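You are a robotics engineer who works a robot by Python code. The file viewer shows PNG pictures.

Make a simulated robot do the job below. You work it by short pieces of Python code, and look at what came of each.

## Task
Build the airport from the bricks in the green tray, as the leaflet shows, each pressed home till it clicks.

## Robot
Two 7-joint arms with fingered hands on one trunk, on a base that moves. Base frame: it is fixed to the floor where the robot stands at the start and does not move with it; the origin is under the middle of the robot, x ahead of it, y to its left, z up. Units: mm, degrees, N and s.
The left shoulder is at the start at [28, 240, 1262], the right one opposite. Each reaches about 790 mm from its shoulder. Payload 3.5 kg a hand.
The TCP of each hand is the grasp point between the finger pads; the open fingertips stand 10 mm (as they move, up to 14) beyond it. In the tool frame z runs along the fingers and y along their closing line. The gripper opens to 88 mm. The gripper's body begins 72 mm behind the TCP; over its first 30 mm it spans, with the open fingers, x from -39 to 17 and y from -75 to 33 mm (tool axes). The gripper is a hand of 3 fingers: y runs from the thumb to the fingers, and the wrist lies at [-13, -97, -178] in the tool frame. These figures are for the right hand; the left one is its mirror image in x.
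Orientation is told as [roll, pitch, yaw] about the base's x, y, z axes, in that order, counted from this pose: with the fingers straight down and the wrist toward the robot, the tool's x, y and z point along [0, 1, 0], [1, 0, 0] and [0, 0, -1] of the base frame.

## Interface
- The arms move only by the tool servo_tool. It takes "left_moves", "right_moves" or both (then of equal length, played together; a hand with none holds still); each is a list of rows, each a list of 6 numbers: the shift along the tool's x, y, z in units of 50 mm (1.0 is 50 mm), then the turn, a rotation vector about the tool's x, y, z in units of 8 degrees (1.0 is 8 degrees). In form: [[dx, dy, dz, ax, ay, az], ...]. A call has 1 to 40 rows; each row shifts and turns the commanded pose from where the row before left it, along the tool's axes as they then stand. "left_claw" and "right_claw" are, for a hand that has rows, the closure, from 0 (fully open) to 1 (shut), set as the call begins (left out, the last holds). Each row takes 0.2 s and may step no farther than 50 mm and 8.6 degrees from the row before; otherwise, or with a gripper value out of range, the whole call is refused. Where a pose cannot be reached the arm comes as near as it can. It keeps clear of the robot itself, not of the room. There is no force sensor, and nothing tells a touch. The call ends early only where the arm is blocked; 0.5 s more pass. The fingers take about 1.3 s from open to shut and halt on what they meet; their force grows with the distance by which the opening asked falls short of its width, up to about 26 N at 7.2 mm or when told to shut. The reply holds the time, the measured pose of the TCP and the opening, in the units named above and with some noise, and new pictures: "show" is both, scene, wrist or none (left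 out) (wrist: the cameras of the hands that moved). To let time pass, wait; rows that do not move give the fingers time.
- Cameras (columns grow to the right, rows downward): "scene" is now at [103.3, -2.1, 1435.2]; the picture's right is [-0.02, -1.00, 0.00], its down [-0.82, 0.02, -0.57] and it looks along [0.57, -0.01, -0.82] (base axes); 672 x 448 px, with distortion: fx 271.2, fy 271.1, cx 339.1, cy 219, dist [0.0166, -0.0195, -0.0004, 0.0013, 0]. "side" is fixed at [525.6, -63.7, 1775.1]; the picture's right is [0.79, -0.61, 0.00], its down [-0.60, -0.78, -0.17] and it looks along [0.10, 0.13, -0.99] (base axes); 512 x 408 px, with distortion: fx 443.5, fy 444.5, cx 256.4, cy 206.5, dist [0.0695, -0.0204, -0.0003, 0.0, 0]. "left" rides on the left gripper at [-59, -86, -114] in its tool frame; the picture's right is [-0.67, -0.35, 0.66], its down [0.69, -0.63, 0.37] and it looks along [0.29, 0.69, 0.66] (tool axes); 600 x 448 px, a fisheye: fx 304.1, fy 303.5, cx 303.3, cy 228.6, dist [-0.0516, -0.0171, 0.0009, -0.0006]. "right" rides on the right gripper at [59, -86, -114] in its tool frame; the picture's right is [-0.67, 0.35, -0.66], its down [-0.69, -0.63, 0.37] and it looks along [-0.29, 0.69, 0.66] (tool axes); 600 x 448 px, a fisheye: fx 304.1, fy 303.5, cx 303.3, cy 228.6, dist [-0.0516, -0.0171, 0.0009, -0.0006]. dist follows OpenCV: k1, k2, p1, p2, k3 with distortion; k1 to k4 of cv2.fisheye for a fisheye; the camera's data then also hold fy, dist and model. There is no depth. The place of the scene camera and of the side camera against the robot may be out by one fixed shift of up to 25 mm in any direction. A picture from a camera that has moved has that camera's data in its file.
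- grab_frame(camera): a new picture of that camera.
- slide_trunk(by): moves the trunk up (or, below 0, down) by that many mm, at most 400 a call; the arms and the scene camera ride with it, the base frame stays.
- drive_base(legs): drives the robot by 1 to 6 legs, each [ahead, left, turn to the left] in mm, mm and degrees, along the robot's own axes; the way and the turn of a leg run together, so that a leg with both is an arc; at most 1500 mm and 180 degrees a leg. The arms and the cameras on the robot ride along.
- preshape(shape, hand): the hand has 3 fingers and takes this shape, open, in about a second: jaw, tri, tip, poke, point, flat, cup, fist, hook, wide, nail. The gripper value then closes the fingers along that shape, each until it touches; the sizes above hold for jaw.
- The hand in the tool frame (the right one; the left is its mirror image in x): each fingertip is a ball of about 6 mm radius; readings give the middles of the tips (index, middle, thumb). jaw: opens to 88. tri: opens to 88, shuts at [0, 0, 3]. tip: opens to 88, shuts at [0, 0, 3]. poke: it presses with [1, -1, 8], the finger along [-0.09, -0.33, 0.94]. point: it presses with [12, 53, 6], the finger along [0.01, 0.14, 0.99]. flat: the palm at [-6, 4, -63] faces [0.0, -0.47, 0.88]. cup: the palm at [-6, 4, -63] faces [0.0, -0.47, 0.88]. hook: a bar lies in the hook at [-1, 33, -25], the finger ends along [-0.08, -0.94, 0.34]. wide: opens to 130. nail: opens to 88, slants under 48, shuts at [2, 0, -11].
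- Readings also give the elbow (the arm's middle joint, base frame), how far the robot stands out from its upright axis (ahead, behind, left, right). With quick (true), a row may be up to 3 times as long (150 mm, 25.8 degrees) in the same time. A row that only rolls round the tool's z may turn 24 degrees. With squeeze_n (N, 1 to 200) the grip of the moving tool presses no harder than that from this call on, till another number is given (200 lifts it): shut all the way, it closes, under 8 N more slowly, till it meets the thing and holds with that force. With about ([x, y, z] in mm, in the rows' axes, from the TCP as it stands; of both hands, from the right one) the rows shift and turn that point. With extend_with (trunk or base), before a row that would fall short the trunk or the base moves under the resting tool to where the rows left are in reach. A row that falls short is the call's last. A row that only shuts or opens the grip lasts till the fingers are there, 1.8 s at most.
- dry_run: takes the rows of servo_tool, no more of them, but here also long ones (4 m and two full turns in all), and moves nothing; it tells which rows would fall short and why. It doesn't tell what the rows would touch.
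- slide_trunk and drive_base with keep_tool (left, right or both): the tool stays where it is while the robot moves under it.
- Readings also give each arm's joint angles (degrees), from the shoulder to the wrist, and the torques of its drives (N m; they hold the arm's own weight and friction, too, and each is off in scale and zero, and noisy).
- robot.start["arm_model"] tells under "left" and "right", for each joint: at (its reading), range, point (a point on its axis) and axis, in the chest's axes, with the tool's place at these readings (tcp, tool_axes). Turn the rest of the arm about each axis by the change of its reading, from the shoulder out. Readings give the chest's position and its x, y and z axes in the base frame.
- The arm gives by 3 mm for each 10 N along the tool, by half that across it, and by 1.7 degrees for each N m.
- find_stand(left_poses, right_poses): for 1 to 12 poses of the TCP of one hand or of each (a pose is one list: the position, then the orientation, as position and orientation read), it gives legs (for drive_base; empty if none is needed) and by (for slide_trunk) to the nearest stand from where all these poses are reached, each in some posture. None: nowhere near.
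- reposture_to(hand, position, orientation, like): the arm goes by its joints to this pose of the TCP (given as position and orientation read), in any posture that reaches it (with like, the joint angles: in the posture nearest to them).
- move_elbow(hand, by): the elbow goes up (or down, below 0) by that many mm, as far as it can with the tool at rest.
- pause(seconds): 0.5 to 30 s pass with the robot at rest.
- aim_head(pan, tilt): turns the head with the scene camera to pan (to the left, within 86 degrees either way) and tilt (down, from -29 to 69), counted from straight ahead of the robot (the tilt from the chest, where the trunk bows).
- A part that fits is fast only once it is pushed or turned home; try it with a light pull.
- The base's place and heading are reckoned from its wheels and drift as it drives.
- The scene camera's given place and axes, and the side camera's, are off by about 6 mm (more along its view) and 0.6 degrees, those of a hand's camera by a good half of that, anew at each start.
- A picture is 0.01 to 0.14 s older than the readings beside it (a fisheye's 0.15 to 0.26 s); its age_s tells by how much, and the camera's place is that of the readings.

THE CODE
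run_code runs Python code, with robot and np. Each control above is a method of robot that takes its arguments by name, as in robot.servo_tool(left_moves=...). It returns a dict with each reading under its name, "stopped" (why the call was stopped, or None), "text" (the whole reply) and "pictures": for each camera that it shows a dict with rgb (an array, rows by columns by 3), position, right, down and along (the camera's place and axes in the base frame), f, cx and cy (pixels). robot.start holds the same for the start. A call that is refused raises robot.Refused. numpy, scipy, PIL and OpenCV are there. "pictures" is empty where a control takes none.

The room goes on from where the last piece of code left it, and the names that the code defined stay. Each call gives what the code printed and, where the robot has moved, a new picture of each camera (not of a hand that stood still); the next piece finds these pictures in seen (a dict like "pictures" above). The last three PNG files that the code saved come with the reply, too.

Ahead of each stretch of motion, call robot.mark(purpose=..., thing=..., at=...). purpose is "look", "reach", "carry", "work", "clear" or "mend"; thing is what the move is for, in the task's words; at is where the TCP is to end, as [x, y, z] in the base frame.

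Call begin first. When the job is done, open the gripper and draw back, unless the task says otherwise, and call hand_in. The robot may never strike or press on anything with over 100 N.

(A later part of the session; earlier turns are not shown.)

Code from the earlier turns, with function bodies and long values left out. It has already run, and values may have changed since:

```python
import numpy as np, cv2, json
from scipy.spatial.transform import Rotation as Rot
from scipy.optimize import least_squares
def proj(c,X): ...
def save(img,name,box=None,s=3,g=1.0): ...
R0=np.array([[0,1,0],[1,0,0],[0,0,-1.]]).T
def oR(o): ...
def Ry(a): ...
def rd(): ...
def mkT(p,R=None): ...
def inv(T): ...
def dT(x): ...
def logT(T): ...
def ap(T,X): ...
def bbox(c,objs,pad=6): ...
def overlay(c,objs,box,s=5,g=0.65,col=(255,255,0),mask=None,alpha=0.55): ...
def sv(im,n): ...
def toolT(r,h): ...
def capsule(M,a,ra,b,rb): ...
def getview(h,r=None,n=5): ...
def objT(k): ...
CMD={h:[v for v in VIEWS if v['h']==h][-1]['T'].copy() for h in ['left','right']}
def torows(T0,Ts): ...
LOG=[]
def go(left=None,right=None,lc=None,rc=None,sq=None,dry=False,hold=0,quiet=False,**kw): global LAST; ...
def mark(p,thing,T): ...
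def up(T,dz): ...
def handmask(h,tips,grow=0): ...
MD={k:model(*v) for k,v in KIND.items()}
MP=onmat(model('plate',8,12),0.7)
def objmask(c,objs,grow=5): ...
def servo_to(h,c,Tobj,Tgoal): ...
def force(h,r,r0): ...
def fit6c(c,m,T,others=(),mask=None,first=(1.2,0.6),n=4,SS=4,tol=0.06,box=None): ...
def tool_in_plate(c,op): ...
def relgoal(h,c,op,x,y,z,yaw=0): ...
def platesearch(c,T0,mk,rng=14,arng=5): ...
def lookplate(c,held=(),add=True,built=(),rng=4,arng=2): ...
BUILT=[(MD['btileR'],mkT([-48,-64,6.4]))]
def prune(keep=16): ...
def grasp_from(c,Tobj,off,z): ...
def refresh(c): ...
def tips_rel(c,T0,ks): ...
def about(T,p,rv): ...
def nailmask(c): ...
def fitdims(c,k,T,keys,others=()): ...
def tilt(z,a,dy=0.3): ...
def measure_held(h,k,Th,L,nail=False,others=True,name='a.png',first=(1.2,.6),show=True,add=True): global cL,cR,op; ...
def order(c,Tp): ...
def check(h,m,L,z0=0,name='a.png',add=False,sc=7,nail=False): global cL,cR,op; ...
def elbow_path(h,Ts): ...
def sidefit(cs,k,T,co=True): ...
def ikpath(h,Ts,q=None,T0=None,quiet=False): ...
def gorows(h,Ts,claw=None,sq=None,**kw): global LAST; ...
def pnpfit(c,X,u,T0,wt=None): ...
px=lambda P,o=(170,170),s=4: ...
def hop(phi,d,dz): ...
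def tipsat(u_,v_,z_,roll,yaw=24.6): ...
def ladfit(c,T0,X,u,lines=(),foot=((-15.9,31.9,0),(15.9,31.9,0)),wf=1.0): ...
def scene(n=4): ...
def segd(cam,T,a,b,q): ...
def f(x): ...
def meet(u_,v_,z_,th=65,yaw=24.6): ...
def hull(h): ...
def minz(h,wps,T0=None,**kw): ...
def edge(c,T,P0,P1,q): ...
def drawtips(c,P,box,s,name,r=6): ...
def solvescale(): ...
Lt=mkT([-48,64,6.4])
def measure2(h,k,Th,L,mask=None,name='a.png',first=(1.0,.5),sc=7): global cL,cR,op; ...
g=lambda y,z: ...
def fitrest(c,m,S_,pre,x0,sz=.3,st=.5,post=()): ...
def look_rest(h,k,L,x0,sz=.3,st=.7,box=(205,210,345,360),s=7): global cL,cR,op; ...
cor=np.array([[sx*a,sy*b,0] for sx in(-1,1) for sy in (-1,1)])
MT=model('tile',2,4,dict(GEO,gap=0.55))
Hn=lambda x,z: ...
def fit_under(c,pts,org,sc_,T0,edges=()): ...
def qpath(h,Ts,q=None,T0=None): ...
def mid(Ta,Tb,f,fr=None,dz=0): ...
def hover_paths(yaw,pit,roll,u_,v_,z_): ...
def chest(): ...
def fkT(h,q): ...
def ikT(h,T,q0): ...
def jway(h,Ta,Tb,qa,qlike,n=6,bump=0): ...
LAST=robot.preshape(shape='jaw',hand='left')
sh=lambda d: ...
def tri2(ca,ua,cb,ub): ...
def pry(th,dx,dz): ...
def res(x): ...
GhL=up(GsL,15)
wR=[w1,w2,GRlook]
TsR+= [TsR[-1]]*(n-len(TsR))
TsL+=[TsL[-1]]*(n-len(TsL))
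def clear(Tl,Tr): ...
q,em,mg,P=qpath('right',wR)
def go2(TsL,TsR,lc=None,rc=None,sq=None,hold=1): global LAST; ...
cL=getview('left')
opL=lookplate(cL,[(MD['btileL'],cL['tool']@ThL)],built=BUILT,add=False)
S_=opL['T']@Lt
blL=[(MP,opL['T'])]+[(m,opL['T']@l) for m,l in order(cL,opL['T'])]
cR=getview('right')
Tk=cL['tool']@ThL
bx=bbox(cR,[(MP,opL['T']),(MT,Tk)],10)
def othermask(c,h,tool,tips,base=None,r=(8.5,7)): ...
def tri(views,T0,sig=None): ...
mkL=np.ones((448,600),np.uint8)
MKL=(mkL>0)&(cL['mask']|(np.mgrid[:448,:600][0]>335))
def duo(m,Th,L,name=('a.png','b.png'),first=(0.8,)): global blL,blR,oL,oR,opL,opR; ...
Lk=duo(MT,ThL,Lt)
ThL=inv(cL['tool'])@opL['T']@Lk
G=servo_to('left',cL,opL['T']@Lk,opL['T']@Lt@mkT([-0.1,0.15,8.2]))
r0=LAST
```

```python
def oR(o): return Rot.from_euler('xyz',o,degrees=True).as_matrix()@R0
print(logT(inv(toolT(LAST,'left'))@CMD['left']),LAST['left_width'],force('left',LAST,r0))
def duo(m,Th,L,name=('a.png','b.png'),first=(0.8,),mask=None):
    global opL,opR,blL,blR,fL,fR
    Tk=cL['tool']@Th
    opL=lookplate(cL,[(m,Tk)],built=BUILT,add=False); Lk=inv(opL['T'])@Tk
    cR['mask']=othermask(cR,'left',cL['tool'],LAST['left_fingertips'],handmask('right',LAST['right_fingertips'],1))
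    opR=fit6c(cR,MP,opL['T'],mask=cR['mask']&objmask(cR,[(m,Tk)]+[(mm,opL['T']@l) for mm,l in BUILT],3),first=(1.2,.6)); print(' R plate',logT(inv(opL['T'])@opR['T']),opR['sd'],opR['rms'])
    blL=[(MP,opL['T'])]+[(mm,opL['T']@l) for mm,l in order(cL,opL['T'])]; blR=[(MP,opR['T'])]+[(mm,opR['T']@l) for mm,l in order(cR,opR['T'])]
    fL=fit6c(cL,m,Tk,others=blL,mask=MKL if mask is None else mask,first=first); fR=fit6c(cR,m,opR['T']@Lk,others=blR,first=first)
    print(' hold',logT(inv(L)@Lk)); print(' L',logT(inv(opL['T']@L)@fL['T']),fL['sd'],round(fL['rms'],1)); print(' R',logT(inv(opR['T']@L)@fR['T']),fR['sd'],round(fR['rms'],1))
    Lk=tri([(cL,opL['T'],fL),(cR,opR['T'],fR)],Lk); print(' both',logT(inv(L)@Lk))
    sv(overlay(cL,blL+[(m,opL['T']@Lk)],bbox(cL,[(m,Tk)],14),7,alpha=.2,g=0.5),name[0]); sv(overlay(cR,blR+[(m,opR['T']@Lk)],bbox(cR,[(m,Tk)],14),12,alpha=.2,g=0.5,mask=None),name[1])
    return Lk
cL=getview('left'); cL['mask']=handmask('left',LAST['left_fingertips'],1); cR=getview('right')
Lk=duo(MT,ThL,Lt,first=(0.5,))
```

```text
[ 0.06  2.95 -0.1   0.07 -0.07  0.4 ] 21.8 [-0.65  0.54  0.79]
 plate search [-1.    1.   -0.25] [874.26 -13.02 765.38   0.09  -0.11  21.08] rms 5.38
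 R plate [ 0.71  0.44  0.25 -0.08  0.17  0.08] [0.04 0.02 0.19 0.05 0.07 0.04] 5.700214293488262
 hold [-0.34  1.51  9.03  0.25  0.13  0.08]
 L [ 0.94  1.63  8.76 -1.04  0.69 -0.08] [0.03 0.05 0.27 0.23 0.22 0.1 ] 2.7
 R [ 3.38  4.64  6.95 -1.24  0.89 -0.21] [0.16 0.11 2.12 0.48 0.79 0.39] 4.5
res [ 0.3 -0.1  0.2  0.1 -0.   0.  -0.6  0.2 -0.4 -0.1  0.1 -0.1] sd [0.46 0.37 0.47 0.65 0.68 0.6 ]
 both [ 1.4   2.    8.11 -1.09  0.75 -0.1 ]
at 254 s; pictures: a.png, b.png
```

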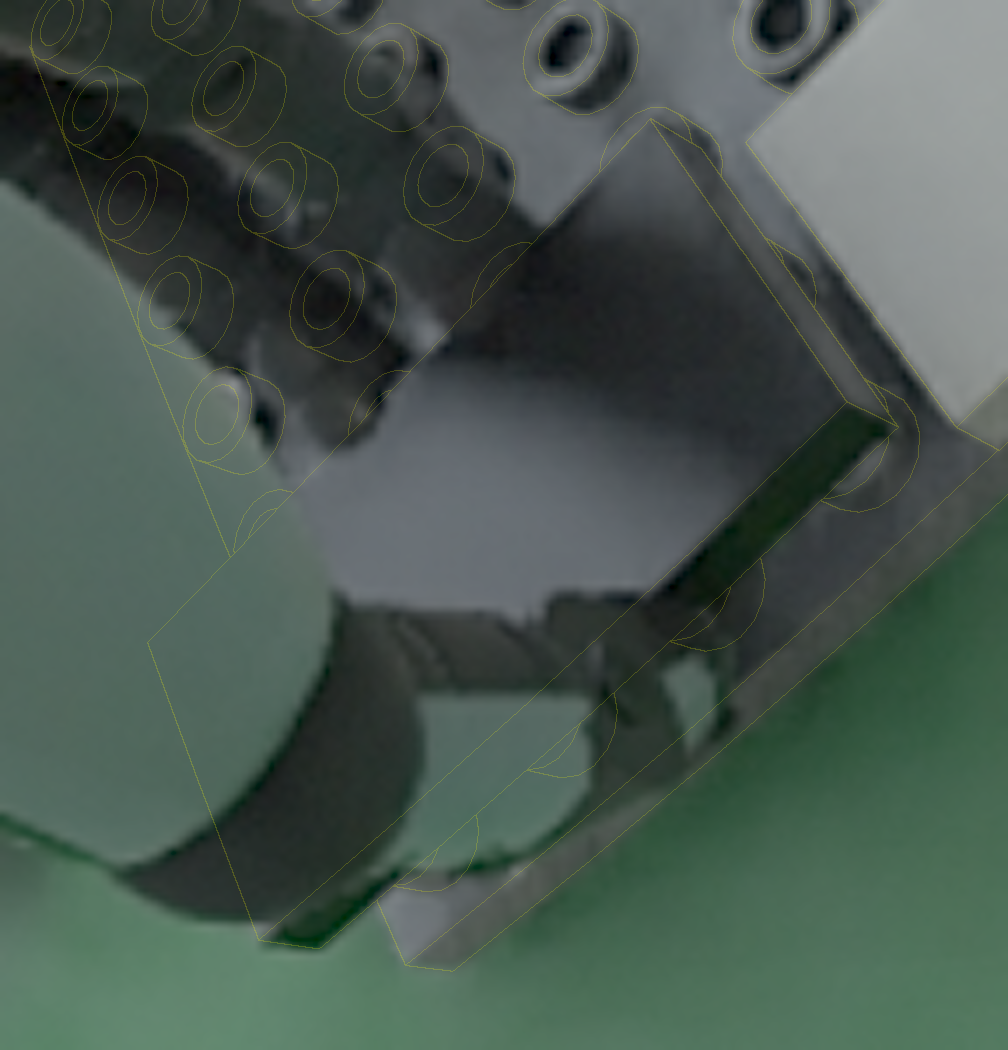

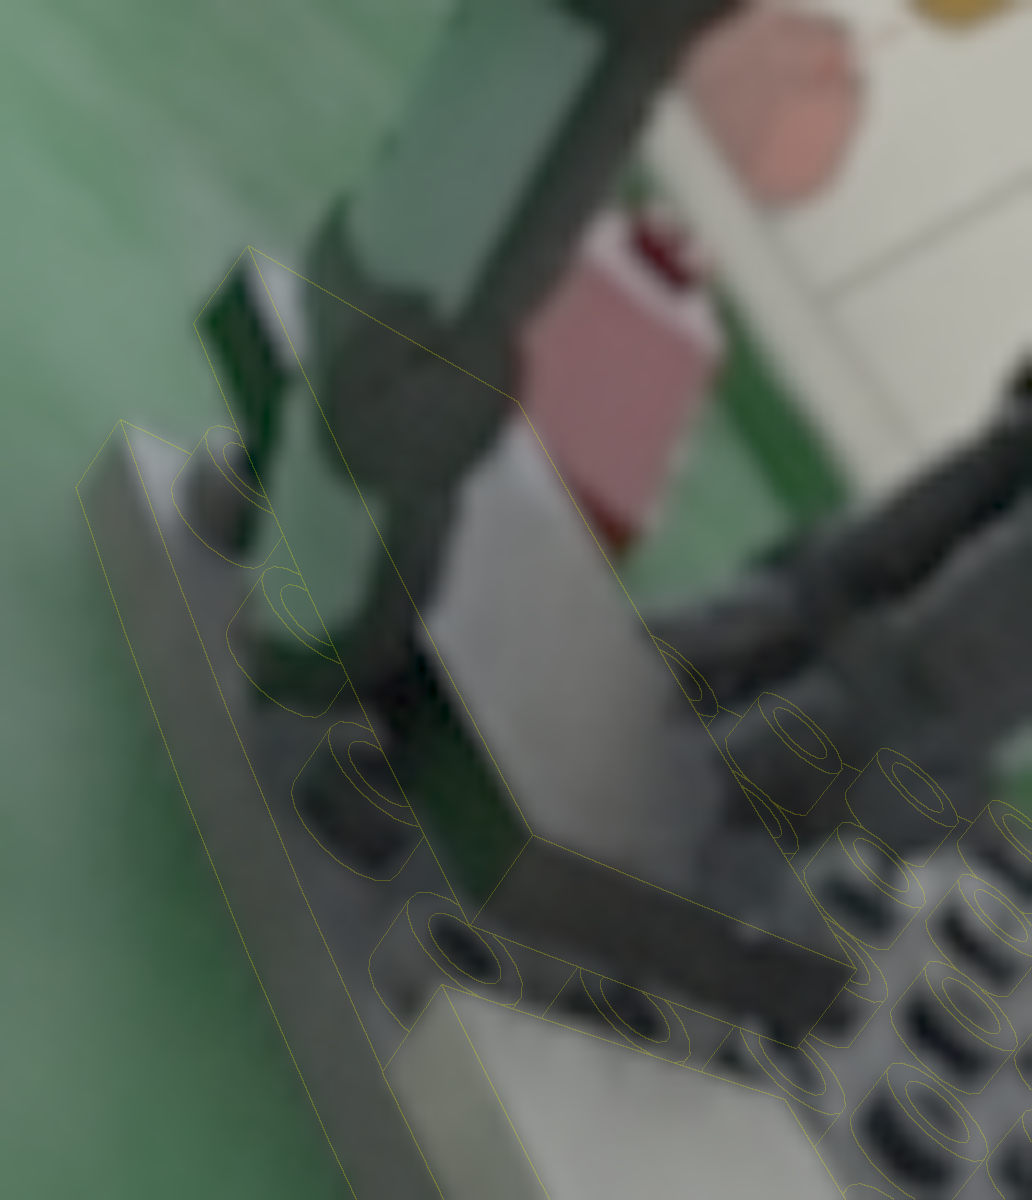

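```python
Lk=mid(Lk,inv(opL['T'])@fL['T'],0.4)
ThL=inv(cL['tool'])@opL['T']@Lk; print(ap(inv(ThL),LAST['left_fingertips']))
G=servo_to('left',cL,opL['T']@Lk,opL['T']@Lt@mkT([0,0.15,5.9]))
mark('carry','black tile',G)
r=go(left=[G],amax=6,hold=1); print(force('left',r,r0))
cL=getview('left'); cL['mask']=handmask('left',LAST['left_fingertips'],1); cR=getview('right')
Lk=duo(MT,ThL,Lt,first=(0.5,))
```

```text
[[ 16.81 -13.41   2.39]
 [ 17.03   0.6    2.  ]
 [-17.22  -7.79   2.23]]
left n 3 t 254.9 stop None pos [809.7, 22.1, 783.3] err [-1.53 -0.99  0.26] [-0.1  -0.12  0.33] w 21.8 tips [[-5.0, 16.4, 2.8], [10.3, 17.1, 3.5], [-0.8, -17.7, 2.9]] elb [536.7, 172.8, 1112.5] q [83.2, 31.8, -101.5, 88.6, 51.7, -65.0, 115.7] tq [13.38, 5.66, 3.36, 0.38, -0.23, -0.08, -0.03] chest z 1166.3
[-0.69 -0.09  1.71]
 plate search [ 1.5   0.5  -0.25] [875.47 -12.93 766.45   0.05  -0.08  20.88] rms 5.4
 R plate [ 0.23  0.62 -0.9  -0.03  0.03  0.1 ] [0.04 0.02 0.19 0.06 0.08 0.04] 5.634499642642562
 hold [-0.38  0.15  5.7  -0.16 -0.02  0.12]
 L [-1.42  0.55  7.04  1.66 -2.12 -0.19] [0.03 0.04 0.24 0.26 0.18 0.1 ] 2.4
 R [-1.03  0.58  7.06  1.17 -1.84 -1.43] [0.12 0.1  1.38 0.38 0.45 0.38] 3.9
res [-0.3  0.2 -0.   0.2 -0.2  0.2  0.6 -0.2 -0.  -0.2  0.7 -0.4] sd [0.45 0.38 0.46 0.63 0.67 0.55]
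 both [-1.42  0.47  7.11  1.45 -2.02 -0.38]
at 255 s; pictures: scene, side, a.png, b.png
```

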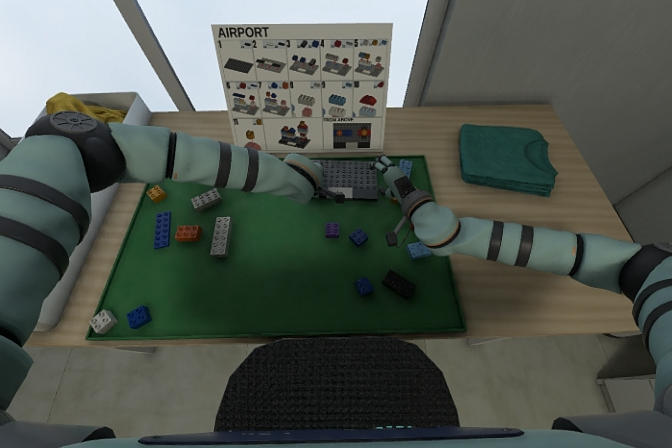

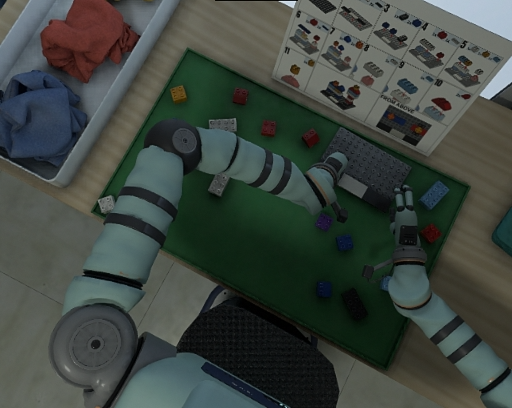

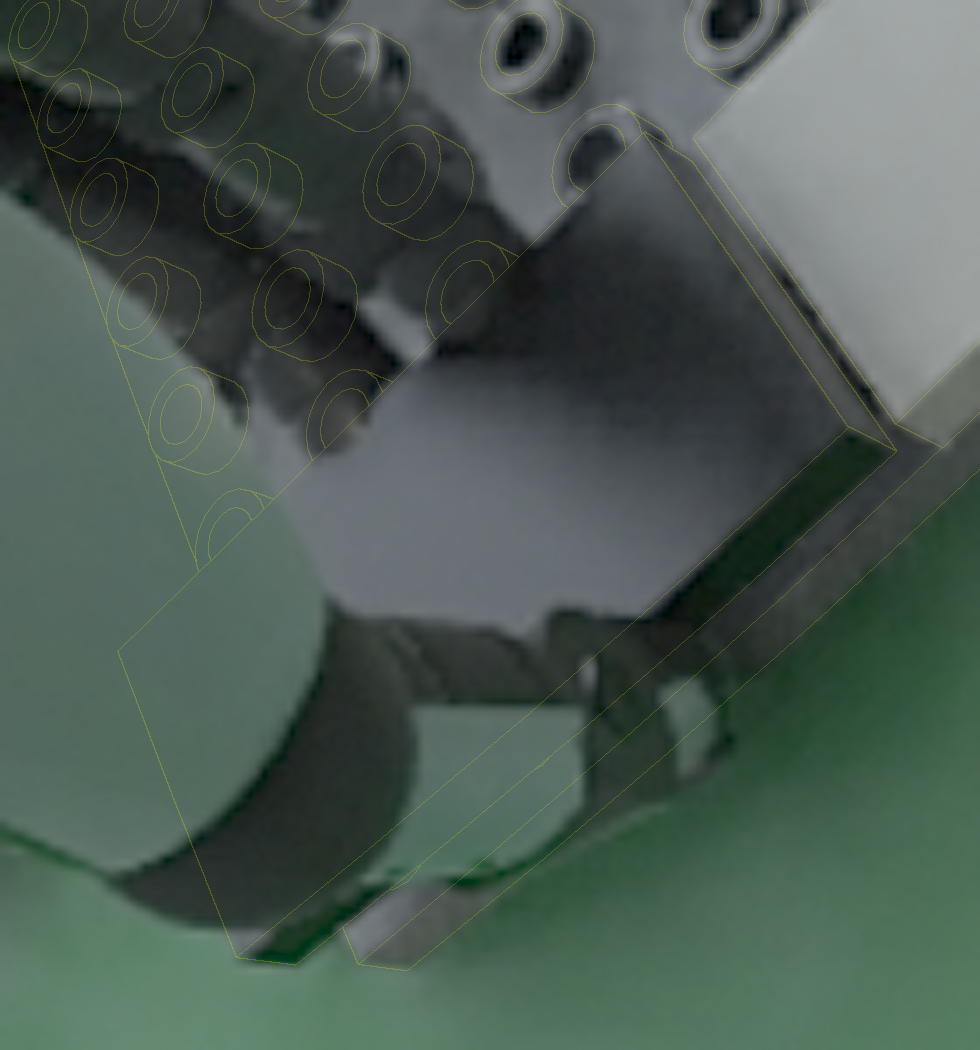

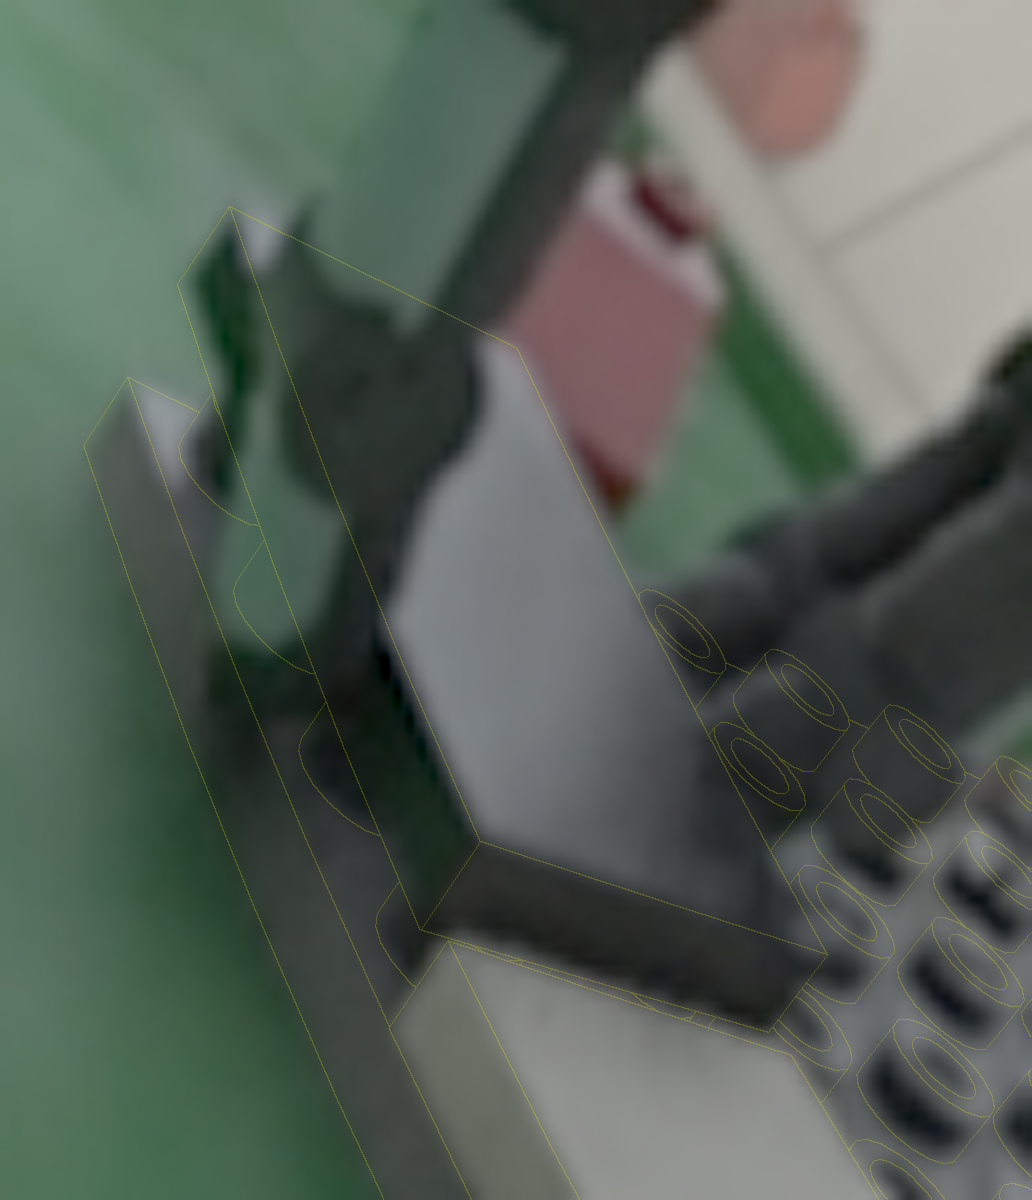

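```python
ThL=inv(cL['tool'])@opL['T']@Lk; print(ap(inv(ThL),LAST['left_fingertips']))
goal=lambda dx,dy,zf,t: mkT([-15.85+dx,dy,zf],Ry(-t))@mkT([15.85,0,0])
G=servo_to('left',cL,opL['T']@Lk,opL['T']@Lt@goal(-0.1,0.15,5.4,5.0))
mark('carry','black tile',G)
r=gorows('left',[up(mid(CMD['left'],G,0.4),0.9),up(G,0.6),G,G,G],claw=0.69); print(force('left',r,r0))
cL=getview('left'); cL['mask']=handmask('left',LAST['left_fingertips'],1); cR=getview('right')
Lk=duo(MT,ThL,Lt,first=(0.8,)); print(ap(inv(Lt)@Lk,cor))
```

```text
[[ 17.32 -13.03   0.83]
 [ 18.42   2.24  -0.08]
 [-16.66  -7.91   0.92]]
left t 256.2 stop None pos [810.8, 21.8, 783.2] err [-1.55 -1.48  0.25] w 27.2 tips [[-5.2, 19.4, 2.6], [10.0, 19.4, 3.4], [-0.4, -20.4, 2.1]] tq [13.02, 5.43, 3.38, 0.28, -0.27, -0.15, -0.04]
[-1.1  -0.09  2.06]
 PLATE MOVED [ 1.6   0.04 -0.66  0.08 -0.06 -0.64]
 plate search [ 0.5   0.5  -0.75] [875.89 -12.91 765.4    0.09  -0.04  20.53] rms 5.45
 R plate [ 0.67  0.61  0.25 -0.07  0.02  0.1 ] [0.04 0.02 0.19 0.05 0.07 0.04] 5.576232308017275
 hold [-0.83 -0.94  7.75  0.14 -4.96 -0.03]
 L [-4.41 -2.9  14.22 -0.3  -3.91 -1.31] [0.09 0.13 0.63 0.65 0.69 0.3 ] 4.5
 R [  6.38   8.42   7.21   0.87 -23.62  -2.81] [0.5  0.19 4.69 0.78 1.01 0.88] 3.3
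res [ 0.2 -0.3  1.2 -4.4 -1.8 -1.3 -0.9  0.4 -1.   4.1  1.4  5.3] sd [0.74 0.58 0.74 1.08 1.11 1.  ]
 both [ -1.41  -1.08  11.3    1.22 -10.79  -2.93]
[[-18.57 -32.1    7.51]
 [-15.45  31.61   9.16]
 [ 12.63 -33.78  13.44]
 [ 15.74  29.93  15.09]]
at 257 s; pictures: scene, left, side, a.png, b.png
```

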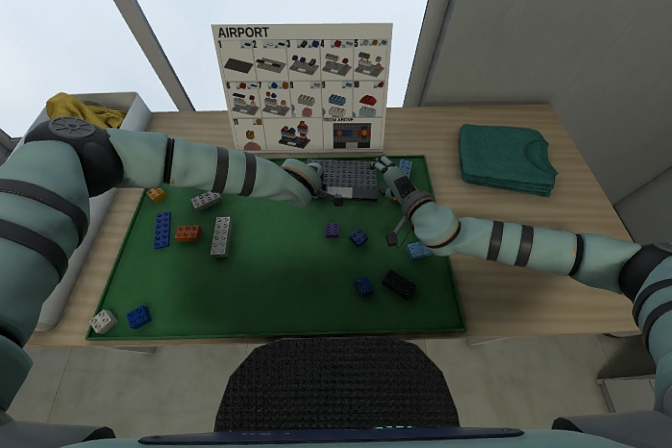

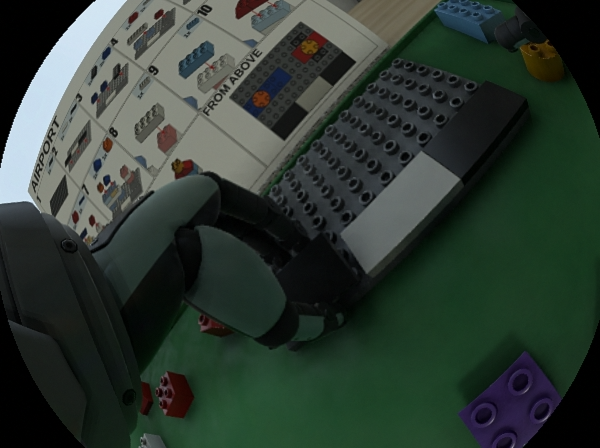

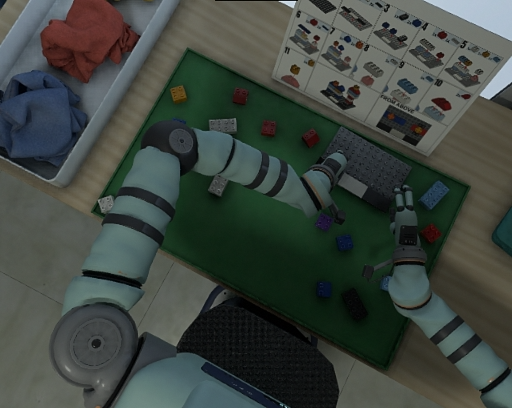

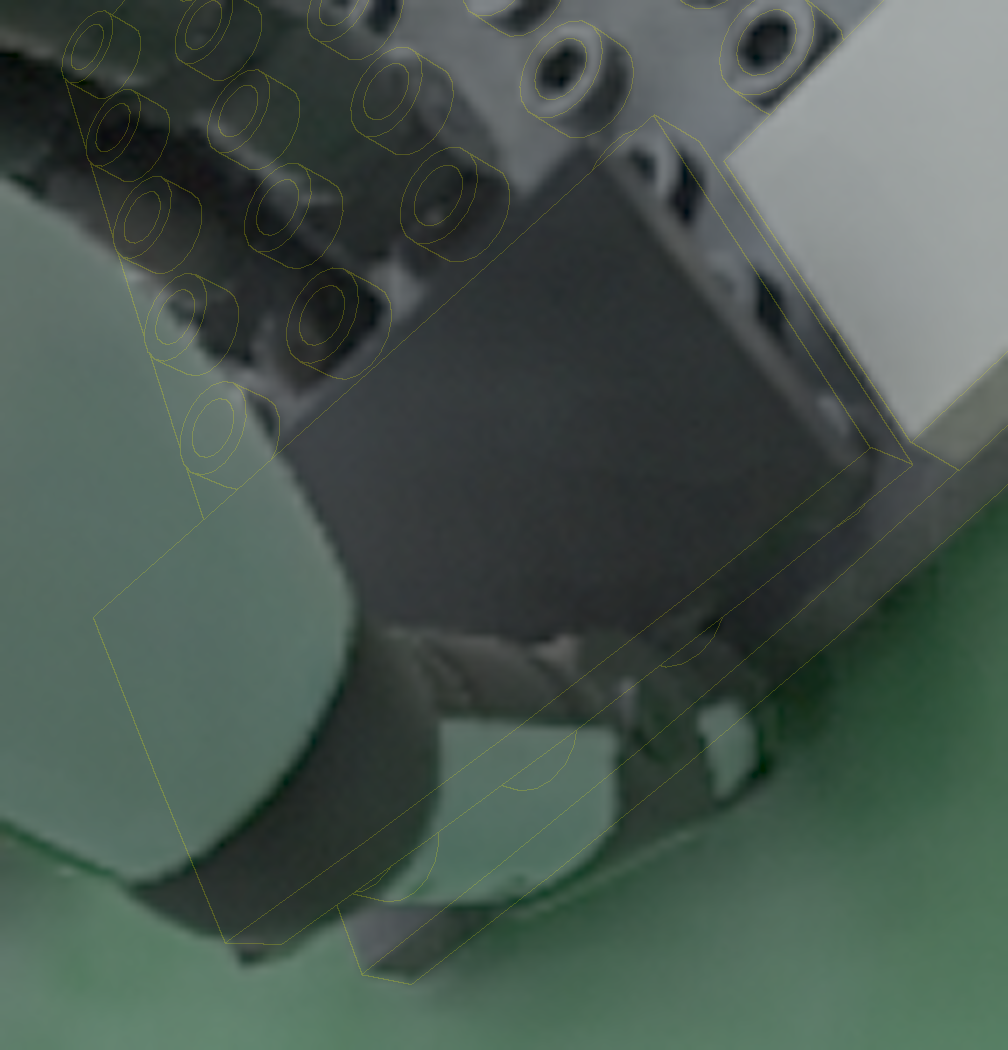

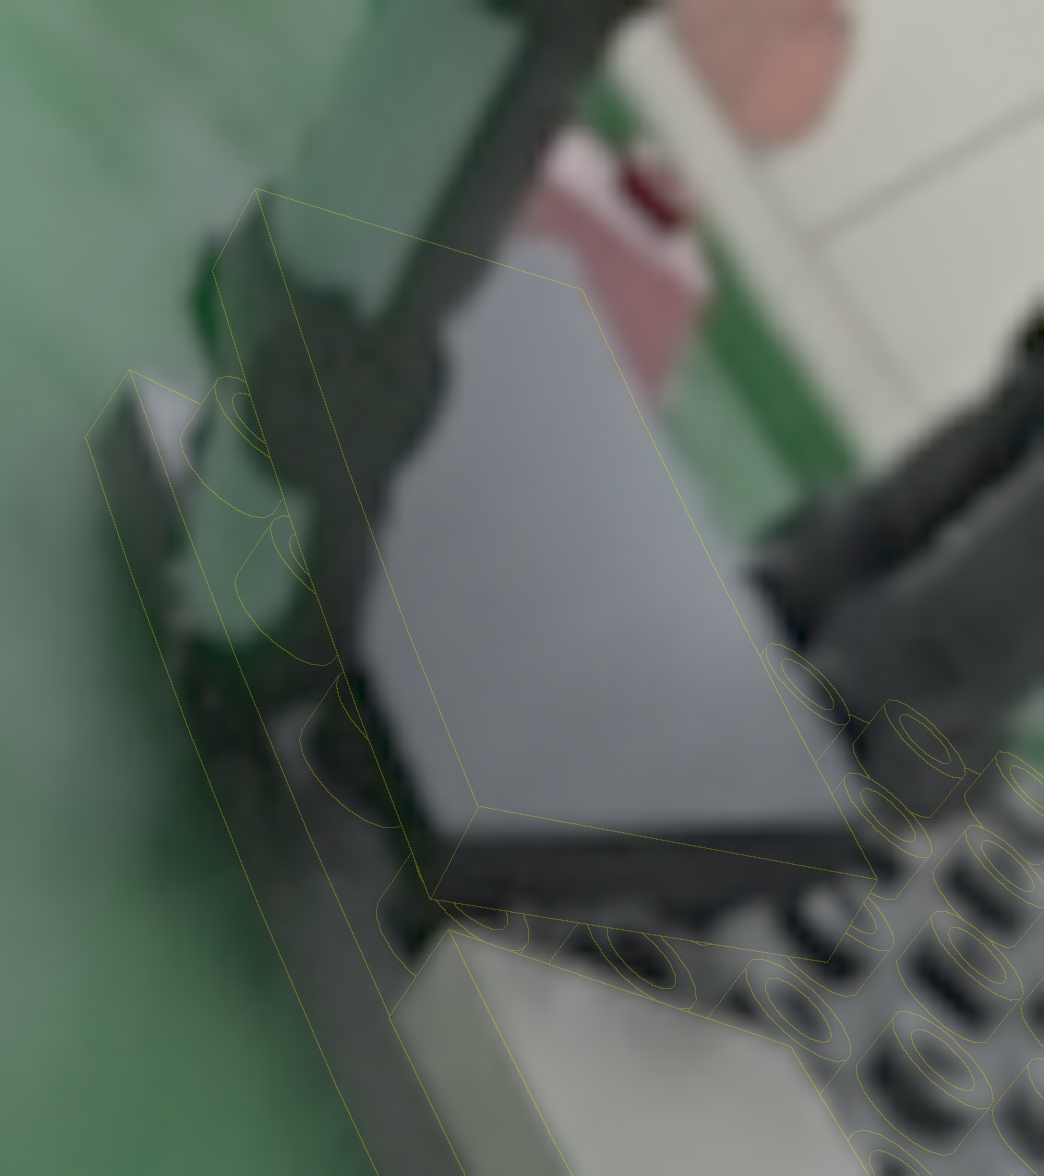

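```python
import inspect
print(LAST['text'][:3000])
cL=getview('left'); cR=getview('right')
Tk=objT('plate')@Lt@dT([-2,2,11,0,-24,-2])
save(cL['rgb'],'a.png',bbox(cL,[(MT,Tk)],40),4,0.55)
save(cR['rgb'],'b.png',bbox(cR,[(MT,Tk)],40),7,0.55)
save(cL['rgb'],'c.png',None,1.6,0.7)
```

```text
time_s: 256.2
left_position: [810.8, 21.8, 783.2]
left_orientation: [-0.4, -4.6, 18.9]
left_width: 27.2
left_shape: jaw
left_fingertips: [[-5.2, 19.4, 2.6], [10.0, 19.4, 3.4], [-0.4, -20.4, 2.1]]
left_joint angles: [81.8, 32.4, -100.9, 89.9, 46.5, -65.6, 119.0]
left_joint torques: [13.02, 5.43, 3.38, 0.28, -0.27, -0.15, -0.04]
left_elbow: [534.3, 177.8, 1109.0]
right_position: [863.2, -112.5, 839.0]
right_orientation: [0.3, -44.9, 49.5]
right_width: 44.2
right_shape: jaw
right_fingertips: [[4.5, 28.5, 2.8], [-10.0, 28.4, 2.5], [-0.8, -29.1, 2.1]]
right_joint angles: [42.9, 50.4, -71.0, 105.1, -34.8, -47.9, 121.1]
right_joint torques: [9.49, 3.63, 1.81, 3.1, -0.23, -0.4, -0.04]
right_elbow: [725.5, -536.9, 1002.7]
left joints allow a turn about the tool's z of: [130.0, -60.0]
trunk travel left (down, up): [-241.0, 213.0]
robot x, y, heading: [334.1, -243.6, 24.6]
stands out: [593.0, 258.0, 370.0, 495.0]
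chest position: [345.1, -240.2, 1166.3]
chest axes: [[0.9006, 0.4167, -0.1241], [-0.4198, 0.9076, 0.0006], [0.1129, 0.0515, 0.9923]]
head pan, tilt: [-1.2, 53.2]
at 262 s; pictures: a.png, b.png, c.png
```

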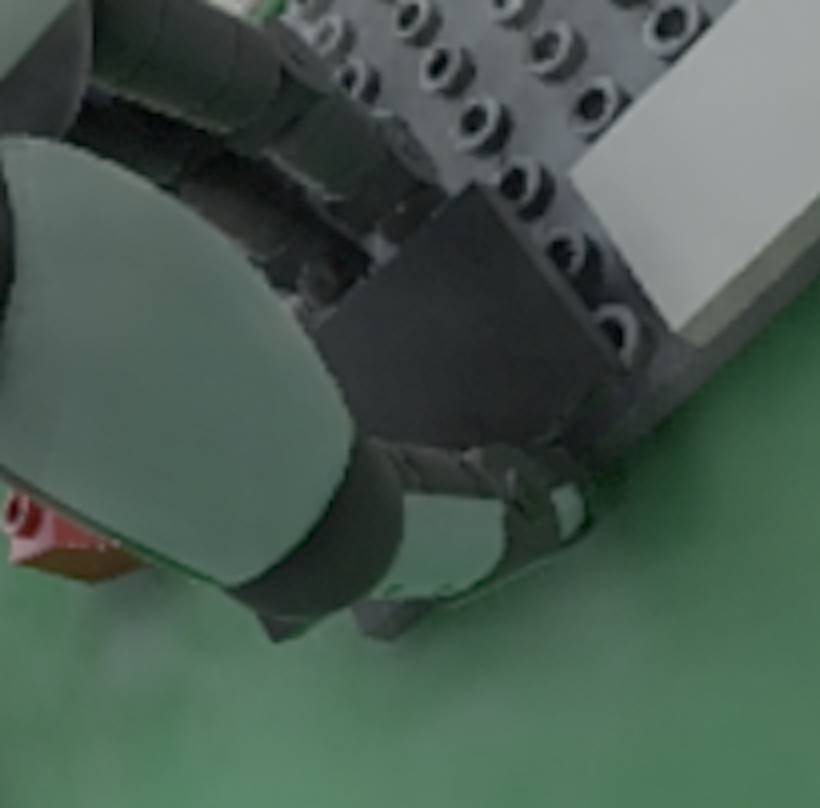

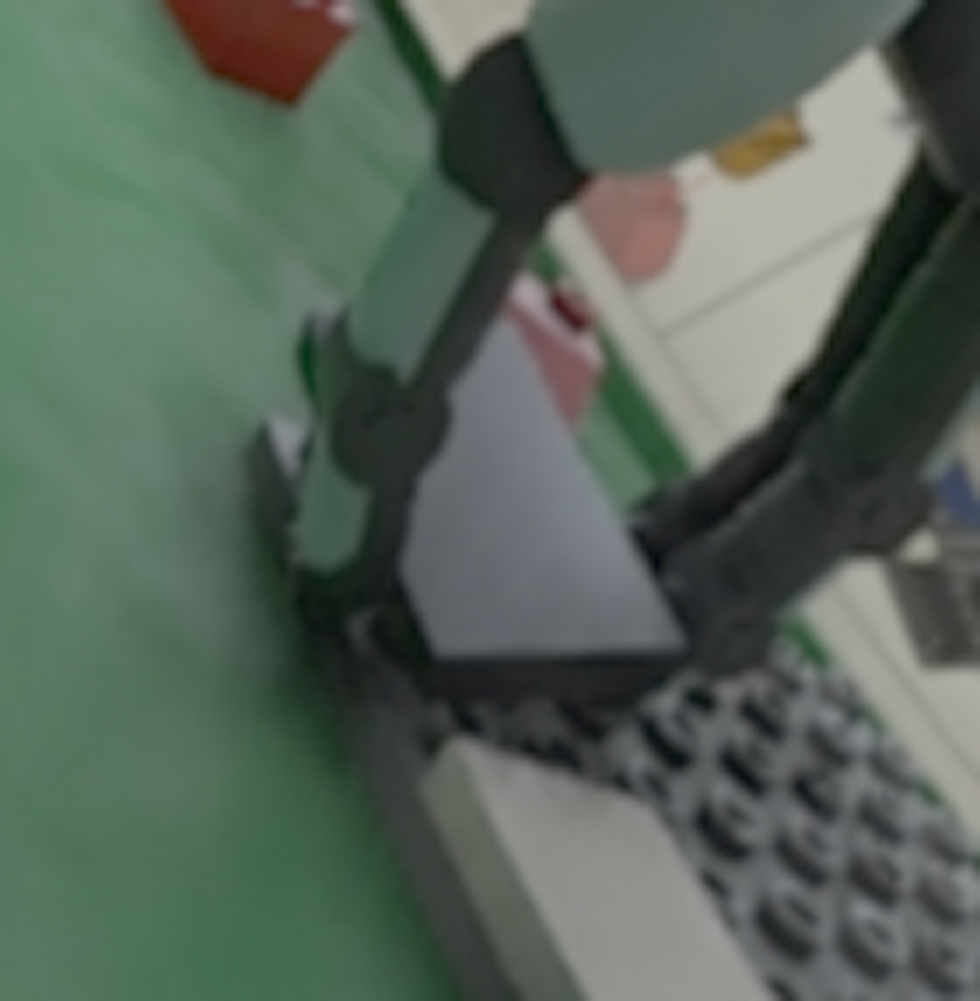

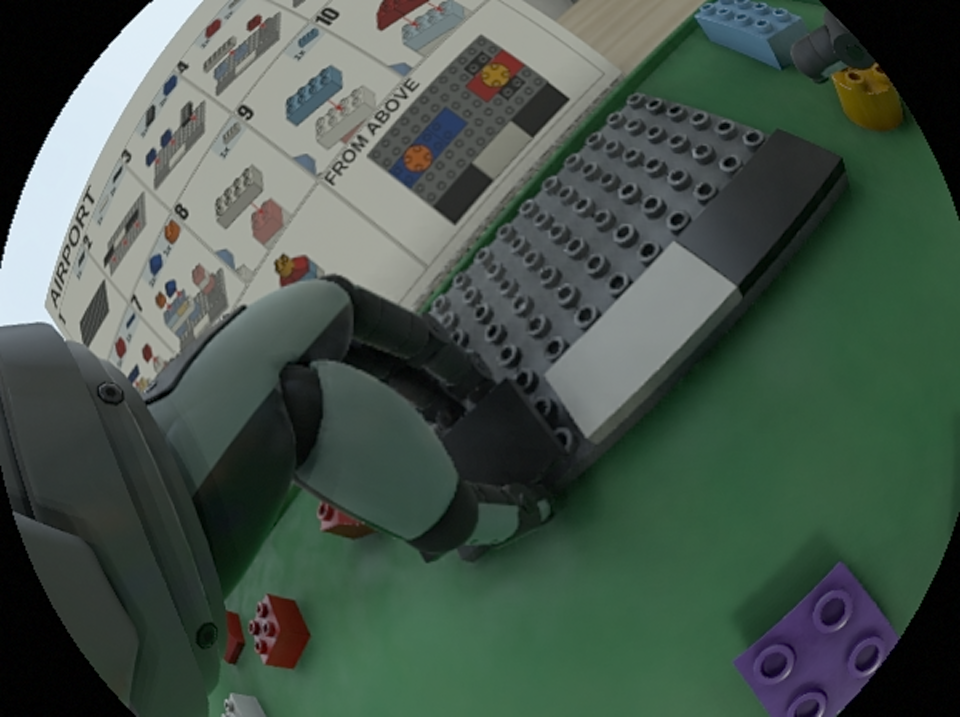

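```python
boxL=bbox(cL,[(MT,Tk)],40); boxR=bbox(cR,[(MT,Tk)],40); print(boxL,boxR)
cL['mask']=handmask('left',LAST['left_fingertips'],1)
print(MKL.shape, MKL.mean())
opL=lookplate(cL,[(MT,Tk)],built=BUILT,add=False)
cR['mask']=othermask(cR,'left',cL['tool'],LAST['left_fingertips'],handmask('right',LAST['right_fingertips'],1))
opR=fit6c(cR,MP,opL['T'],mask=cR['mask']&objmask(cR,[(MT,Tk)]+[(mm,opL['T']@l) for mm,l in BUILT],3),first=(1.2,.6)); print(logT(inv(opL['T'])@opR['T']),opR['rms'])
uL=px([[473,184],[622,368]],boxL[:2],4); uR=px([[438,660],[690,650],[510,312]],boxR[:2],7)
XL=np.array([[15.7,-31.7,6.4],[-15.7,-31.7,6.4]]); XR=np.array([[-15.7,-31.7,6.4],[15.7,-31.7,6.4],[15.7,31.7,6.4]])
def f(x):
    T=Lt@dT(x)
    return np.r_[(proj(cL,ap(opL['T']@T,XL))-uL).ravel(),(proj(cR,ap(opR['T']@T,XR))-uR).ravel()]
s=least_squares(f,[-2,2,11,0,-24,-2]); print(s.x,s.fun.round(1))
Lk=Lt@dT(s.x); print(ap(dT(s.x),cor))
sv(overlay(cL,[(MP,opL['T']),(MT,opL['T']@Lk)],boxL,4,alpha=.3,g=0.5),'a.png'); sv(overlay(cR,[(MP,opR['T']),(MT,opR['T']@Lk)],boxR,7,alpha=.3,g=0.5),'b.png')
print('tips rel seat',ap(inv(opL['T']@Lt)@cL['tool'],LAST['left_fingertips']))
```

```text
[198, 191, 403, 393] [33, 100, 173, 243]
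(448, 600) 0.7814880952380953
 plate search [-1.    0.5  -0.25] [876.19 -13.07 765.32   0.08  -0.09  20.51] rms 5.58
[ 0.36  0.86  0.38 -0.05  0.1   0.07] 5.5542275123774845
[ -0.11   6.52  10.37   1.7  -21.28  -0.1 ] [-0.1 -1.1 -0.2  0.5  0.   0.1 -0.7  0.1 -0.4 -0.2]
[[-14.8  -25.25   3.67]
 [-15.04  38.52   5.54]
 [ 14.83 -25.48  15.21]
 [ 14.59  38.29  17.08]]
tips rel seat [[ 19.05 -13.9   10.55]
 [ 19.54   1.29   9.63]
 [-20.51  -8.     7.89]]
at 262 s; pictures: a.png, b.png
```

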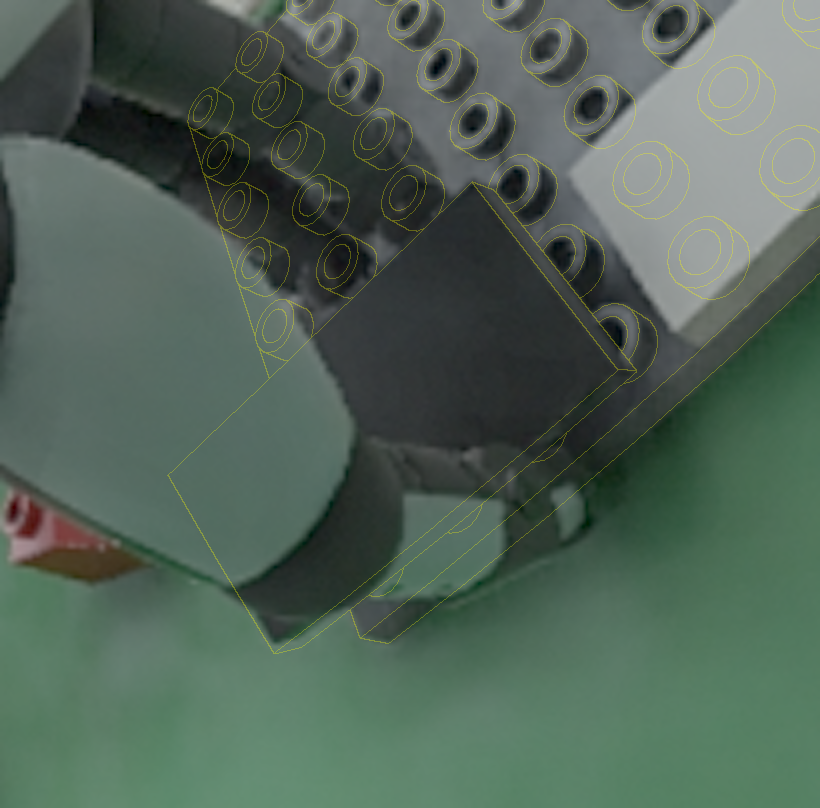

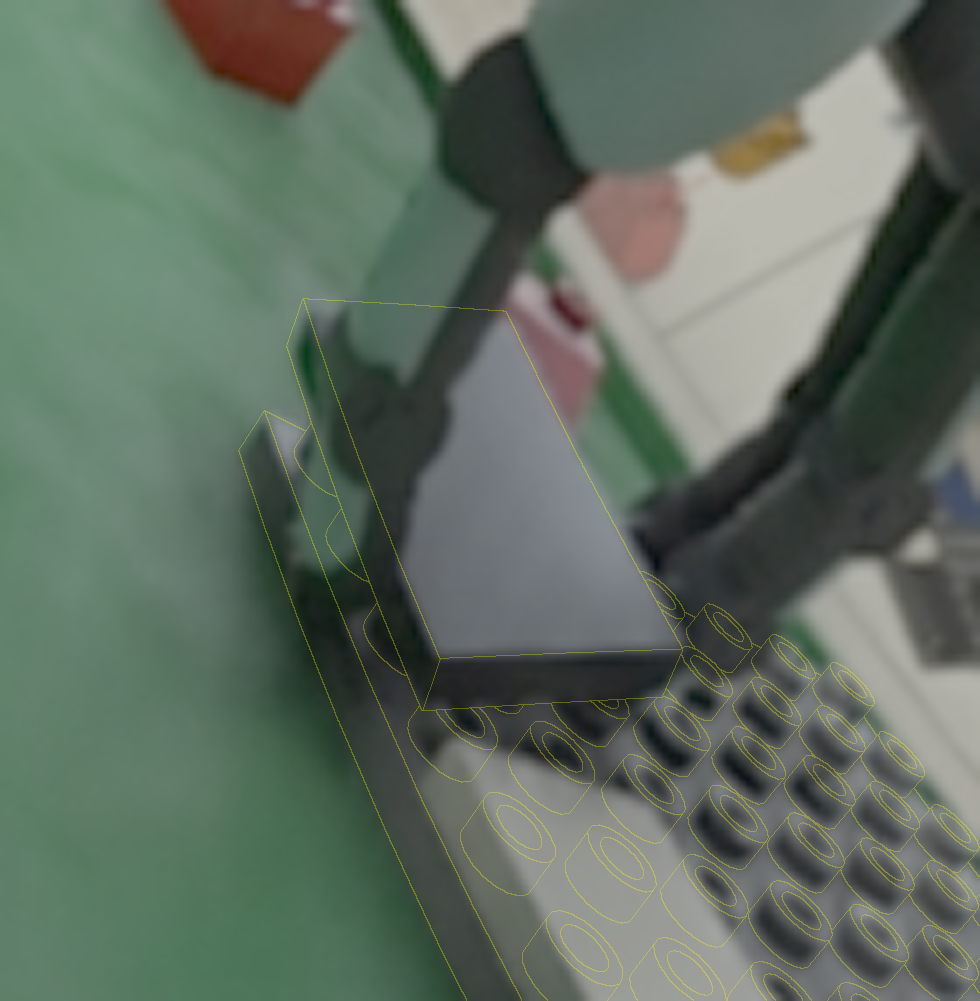

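```python
Tnow=opL['T']@Lk
Tg=opL['T']@mkT([-0.8,-6.3,0.3])@Lk
Tc=servo_to('left',cL,Tnow,Tg)
print(logT(inv(CMD['left'])@Tc))
ThL=inv(cL['tool'])@Tnow
mark('mend','left black tile',Tc)
r0=LAST
r=gorows('left',[up(mid(CMD['left'],Tc,0.2),0.8),up(mid(CMD['left'],Tc,0.75),0.8),Tc,Tc])
print(force('left',r,r0))
cL=getview('left'); cR=getview('right'); cL['mask']=handmask('left',LAST['left_fingertips'],1)
Lk=duo(MT,ThL,Lt)
print(ap(inv(Lt)@Lk,cor)); print('tips rel seat',ap(inv(opL['T']@Lt)@cL['tool'],LAST['left_fingertips']))
```

```text
[-6.32 -0.61 -0.29 -0.   -0.   -0.  ]
left t 262.8 stop None pos [812.9, 16.7, 784.6] err [-0.91 -0.39  1.36] w 27.0 tips [[-5.2, 19.4, 2.6], [10.0, 19.4, 3.4], [-0.3, -20.7, 3.5]] tq [13.17, 4.78, 3.54, 0.44, -0.29, 0.02, -0.03]
[-0.26  1.11  0.51]
 plate search [ 1.    0.   -0.25] [876.43 -12.73 766.45   0.02  -0.12  20.48] rms 5.12
 R plate [ 0.02  0.5  -0.74 -0.    0.06  0.03] [0.04 0.02 0.19 0.05 0.08 0.04] 5.2834876384407945
 hold [ -0.17  -0.13  10.81   1.74 -21.27  -0.06]
 L [ -0.96   1.92  12.9    2.31 -26.85  -1.78] [0.11 0.23 1.05 1.49 1.   0.7 ] 3.5
 R [  4.63   8.74   9.07   1.5  -24.75  -1.13] [0.21 0.13 2.98 0.83 0.66 0.7 ] 3.6
res [ 0.3 -0.3  0.4  0.5  0.2  0.1 -0.5  0.2 -0.9 -0.3 -0.1 -0.1] sd [0.65 0.75 0.86 1.46 1.44 1.18]
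 both [ -0.19   2.66  11.62   1.71 -25.31  -1.32]
[[-15.06 -28.76   3.74]
 [-14.05  35.     5.91]
 [ 13.68 -29.67  17.32]
 [ 14.69  34.08  19.49]]
tips rel seat [[ 19.   -20.53  10.97]
 [ 19.48  -5.35  10.06]
 [-20.76 -14.57   6.9 ]]
at 264 s; pictures: scene, left, side, a.png, b.png
```

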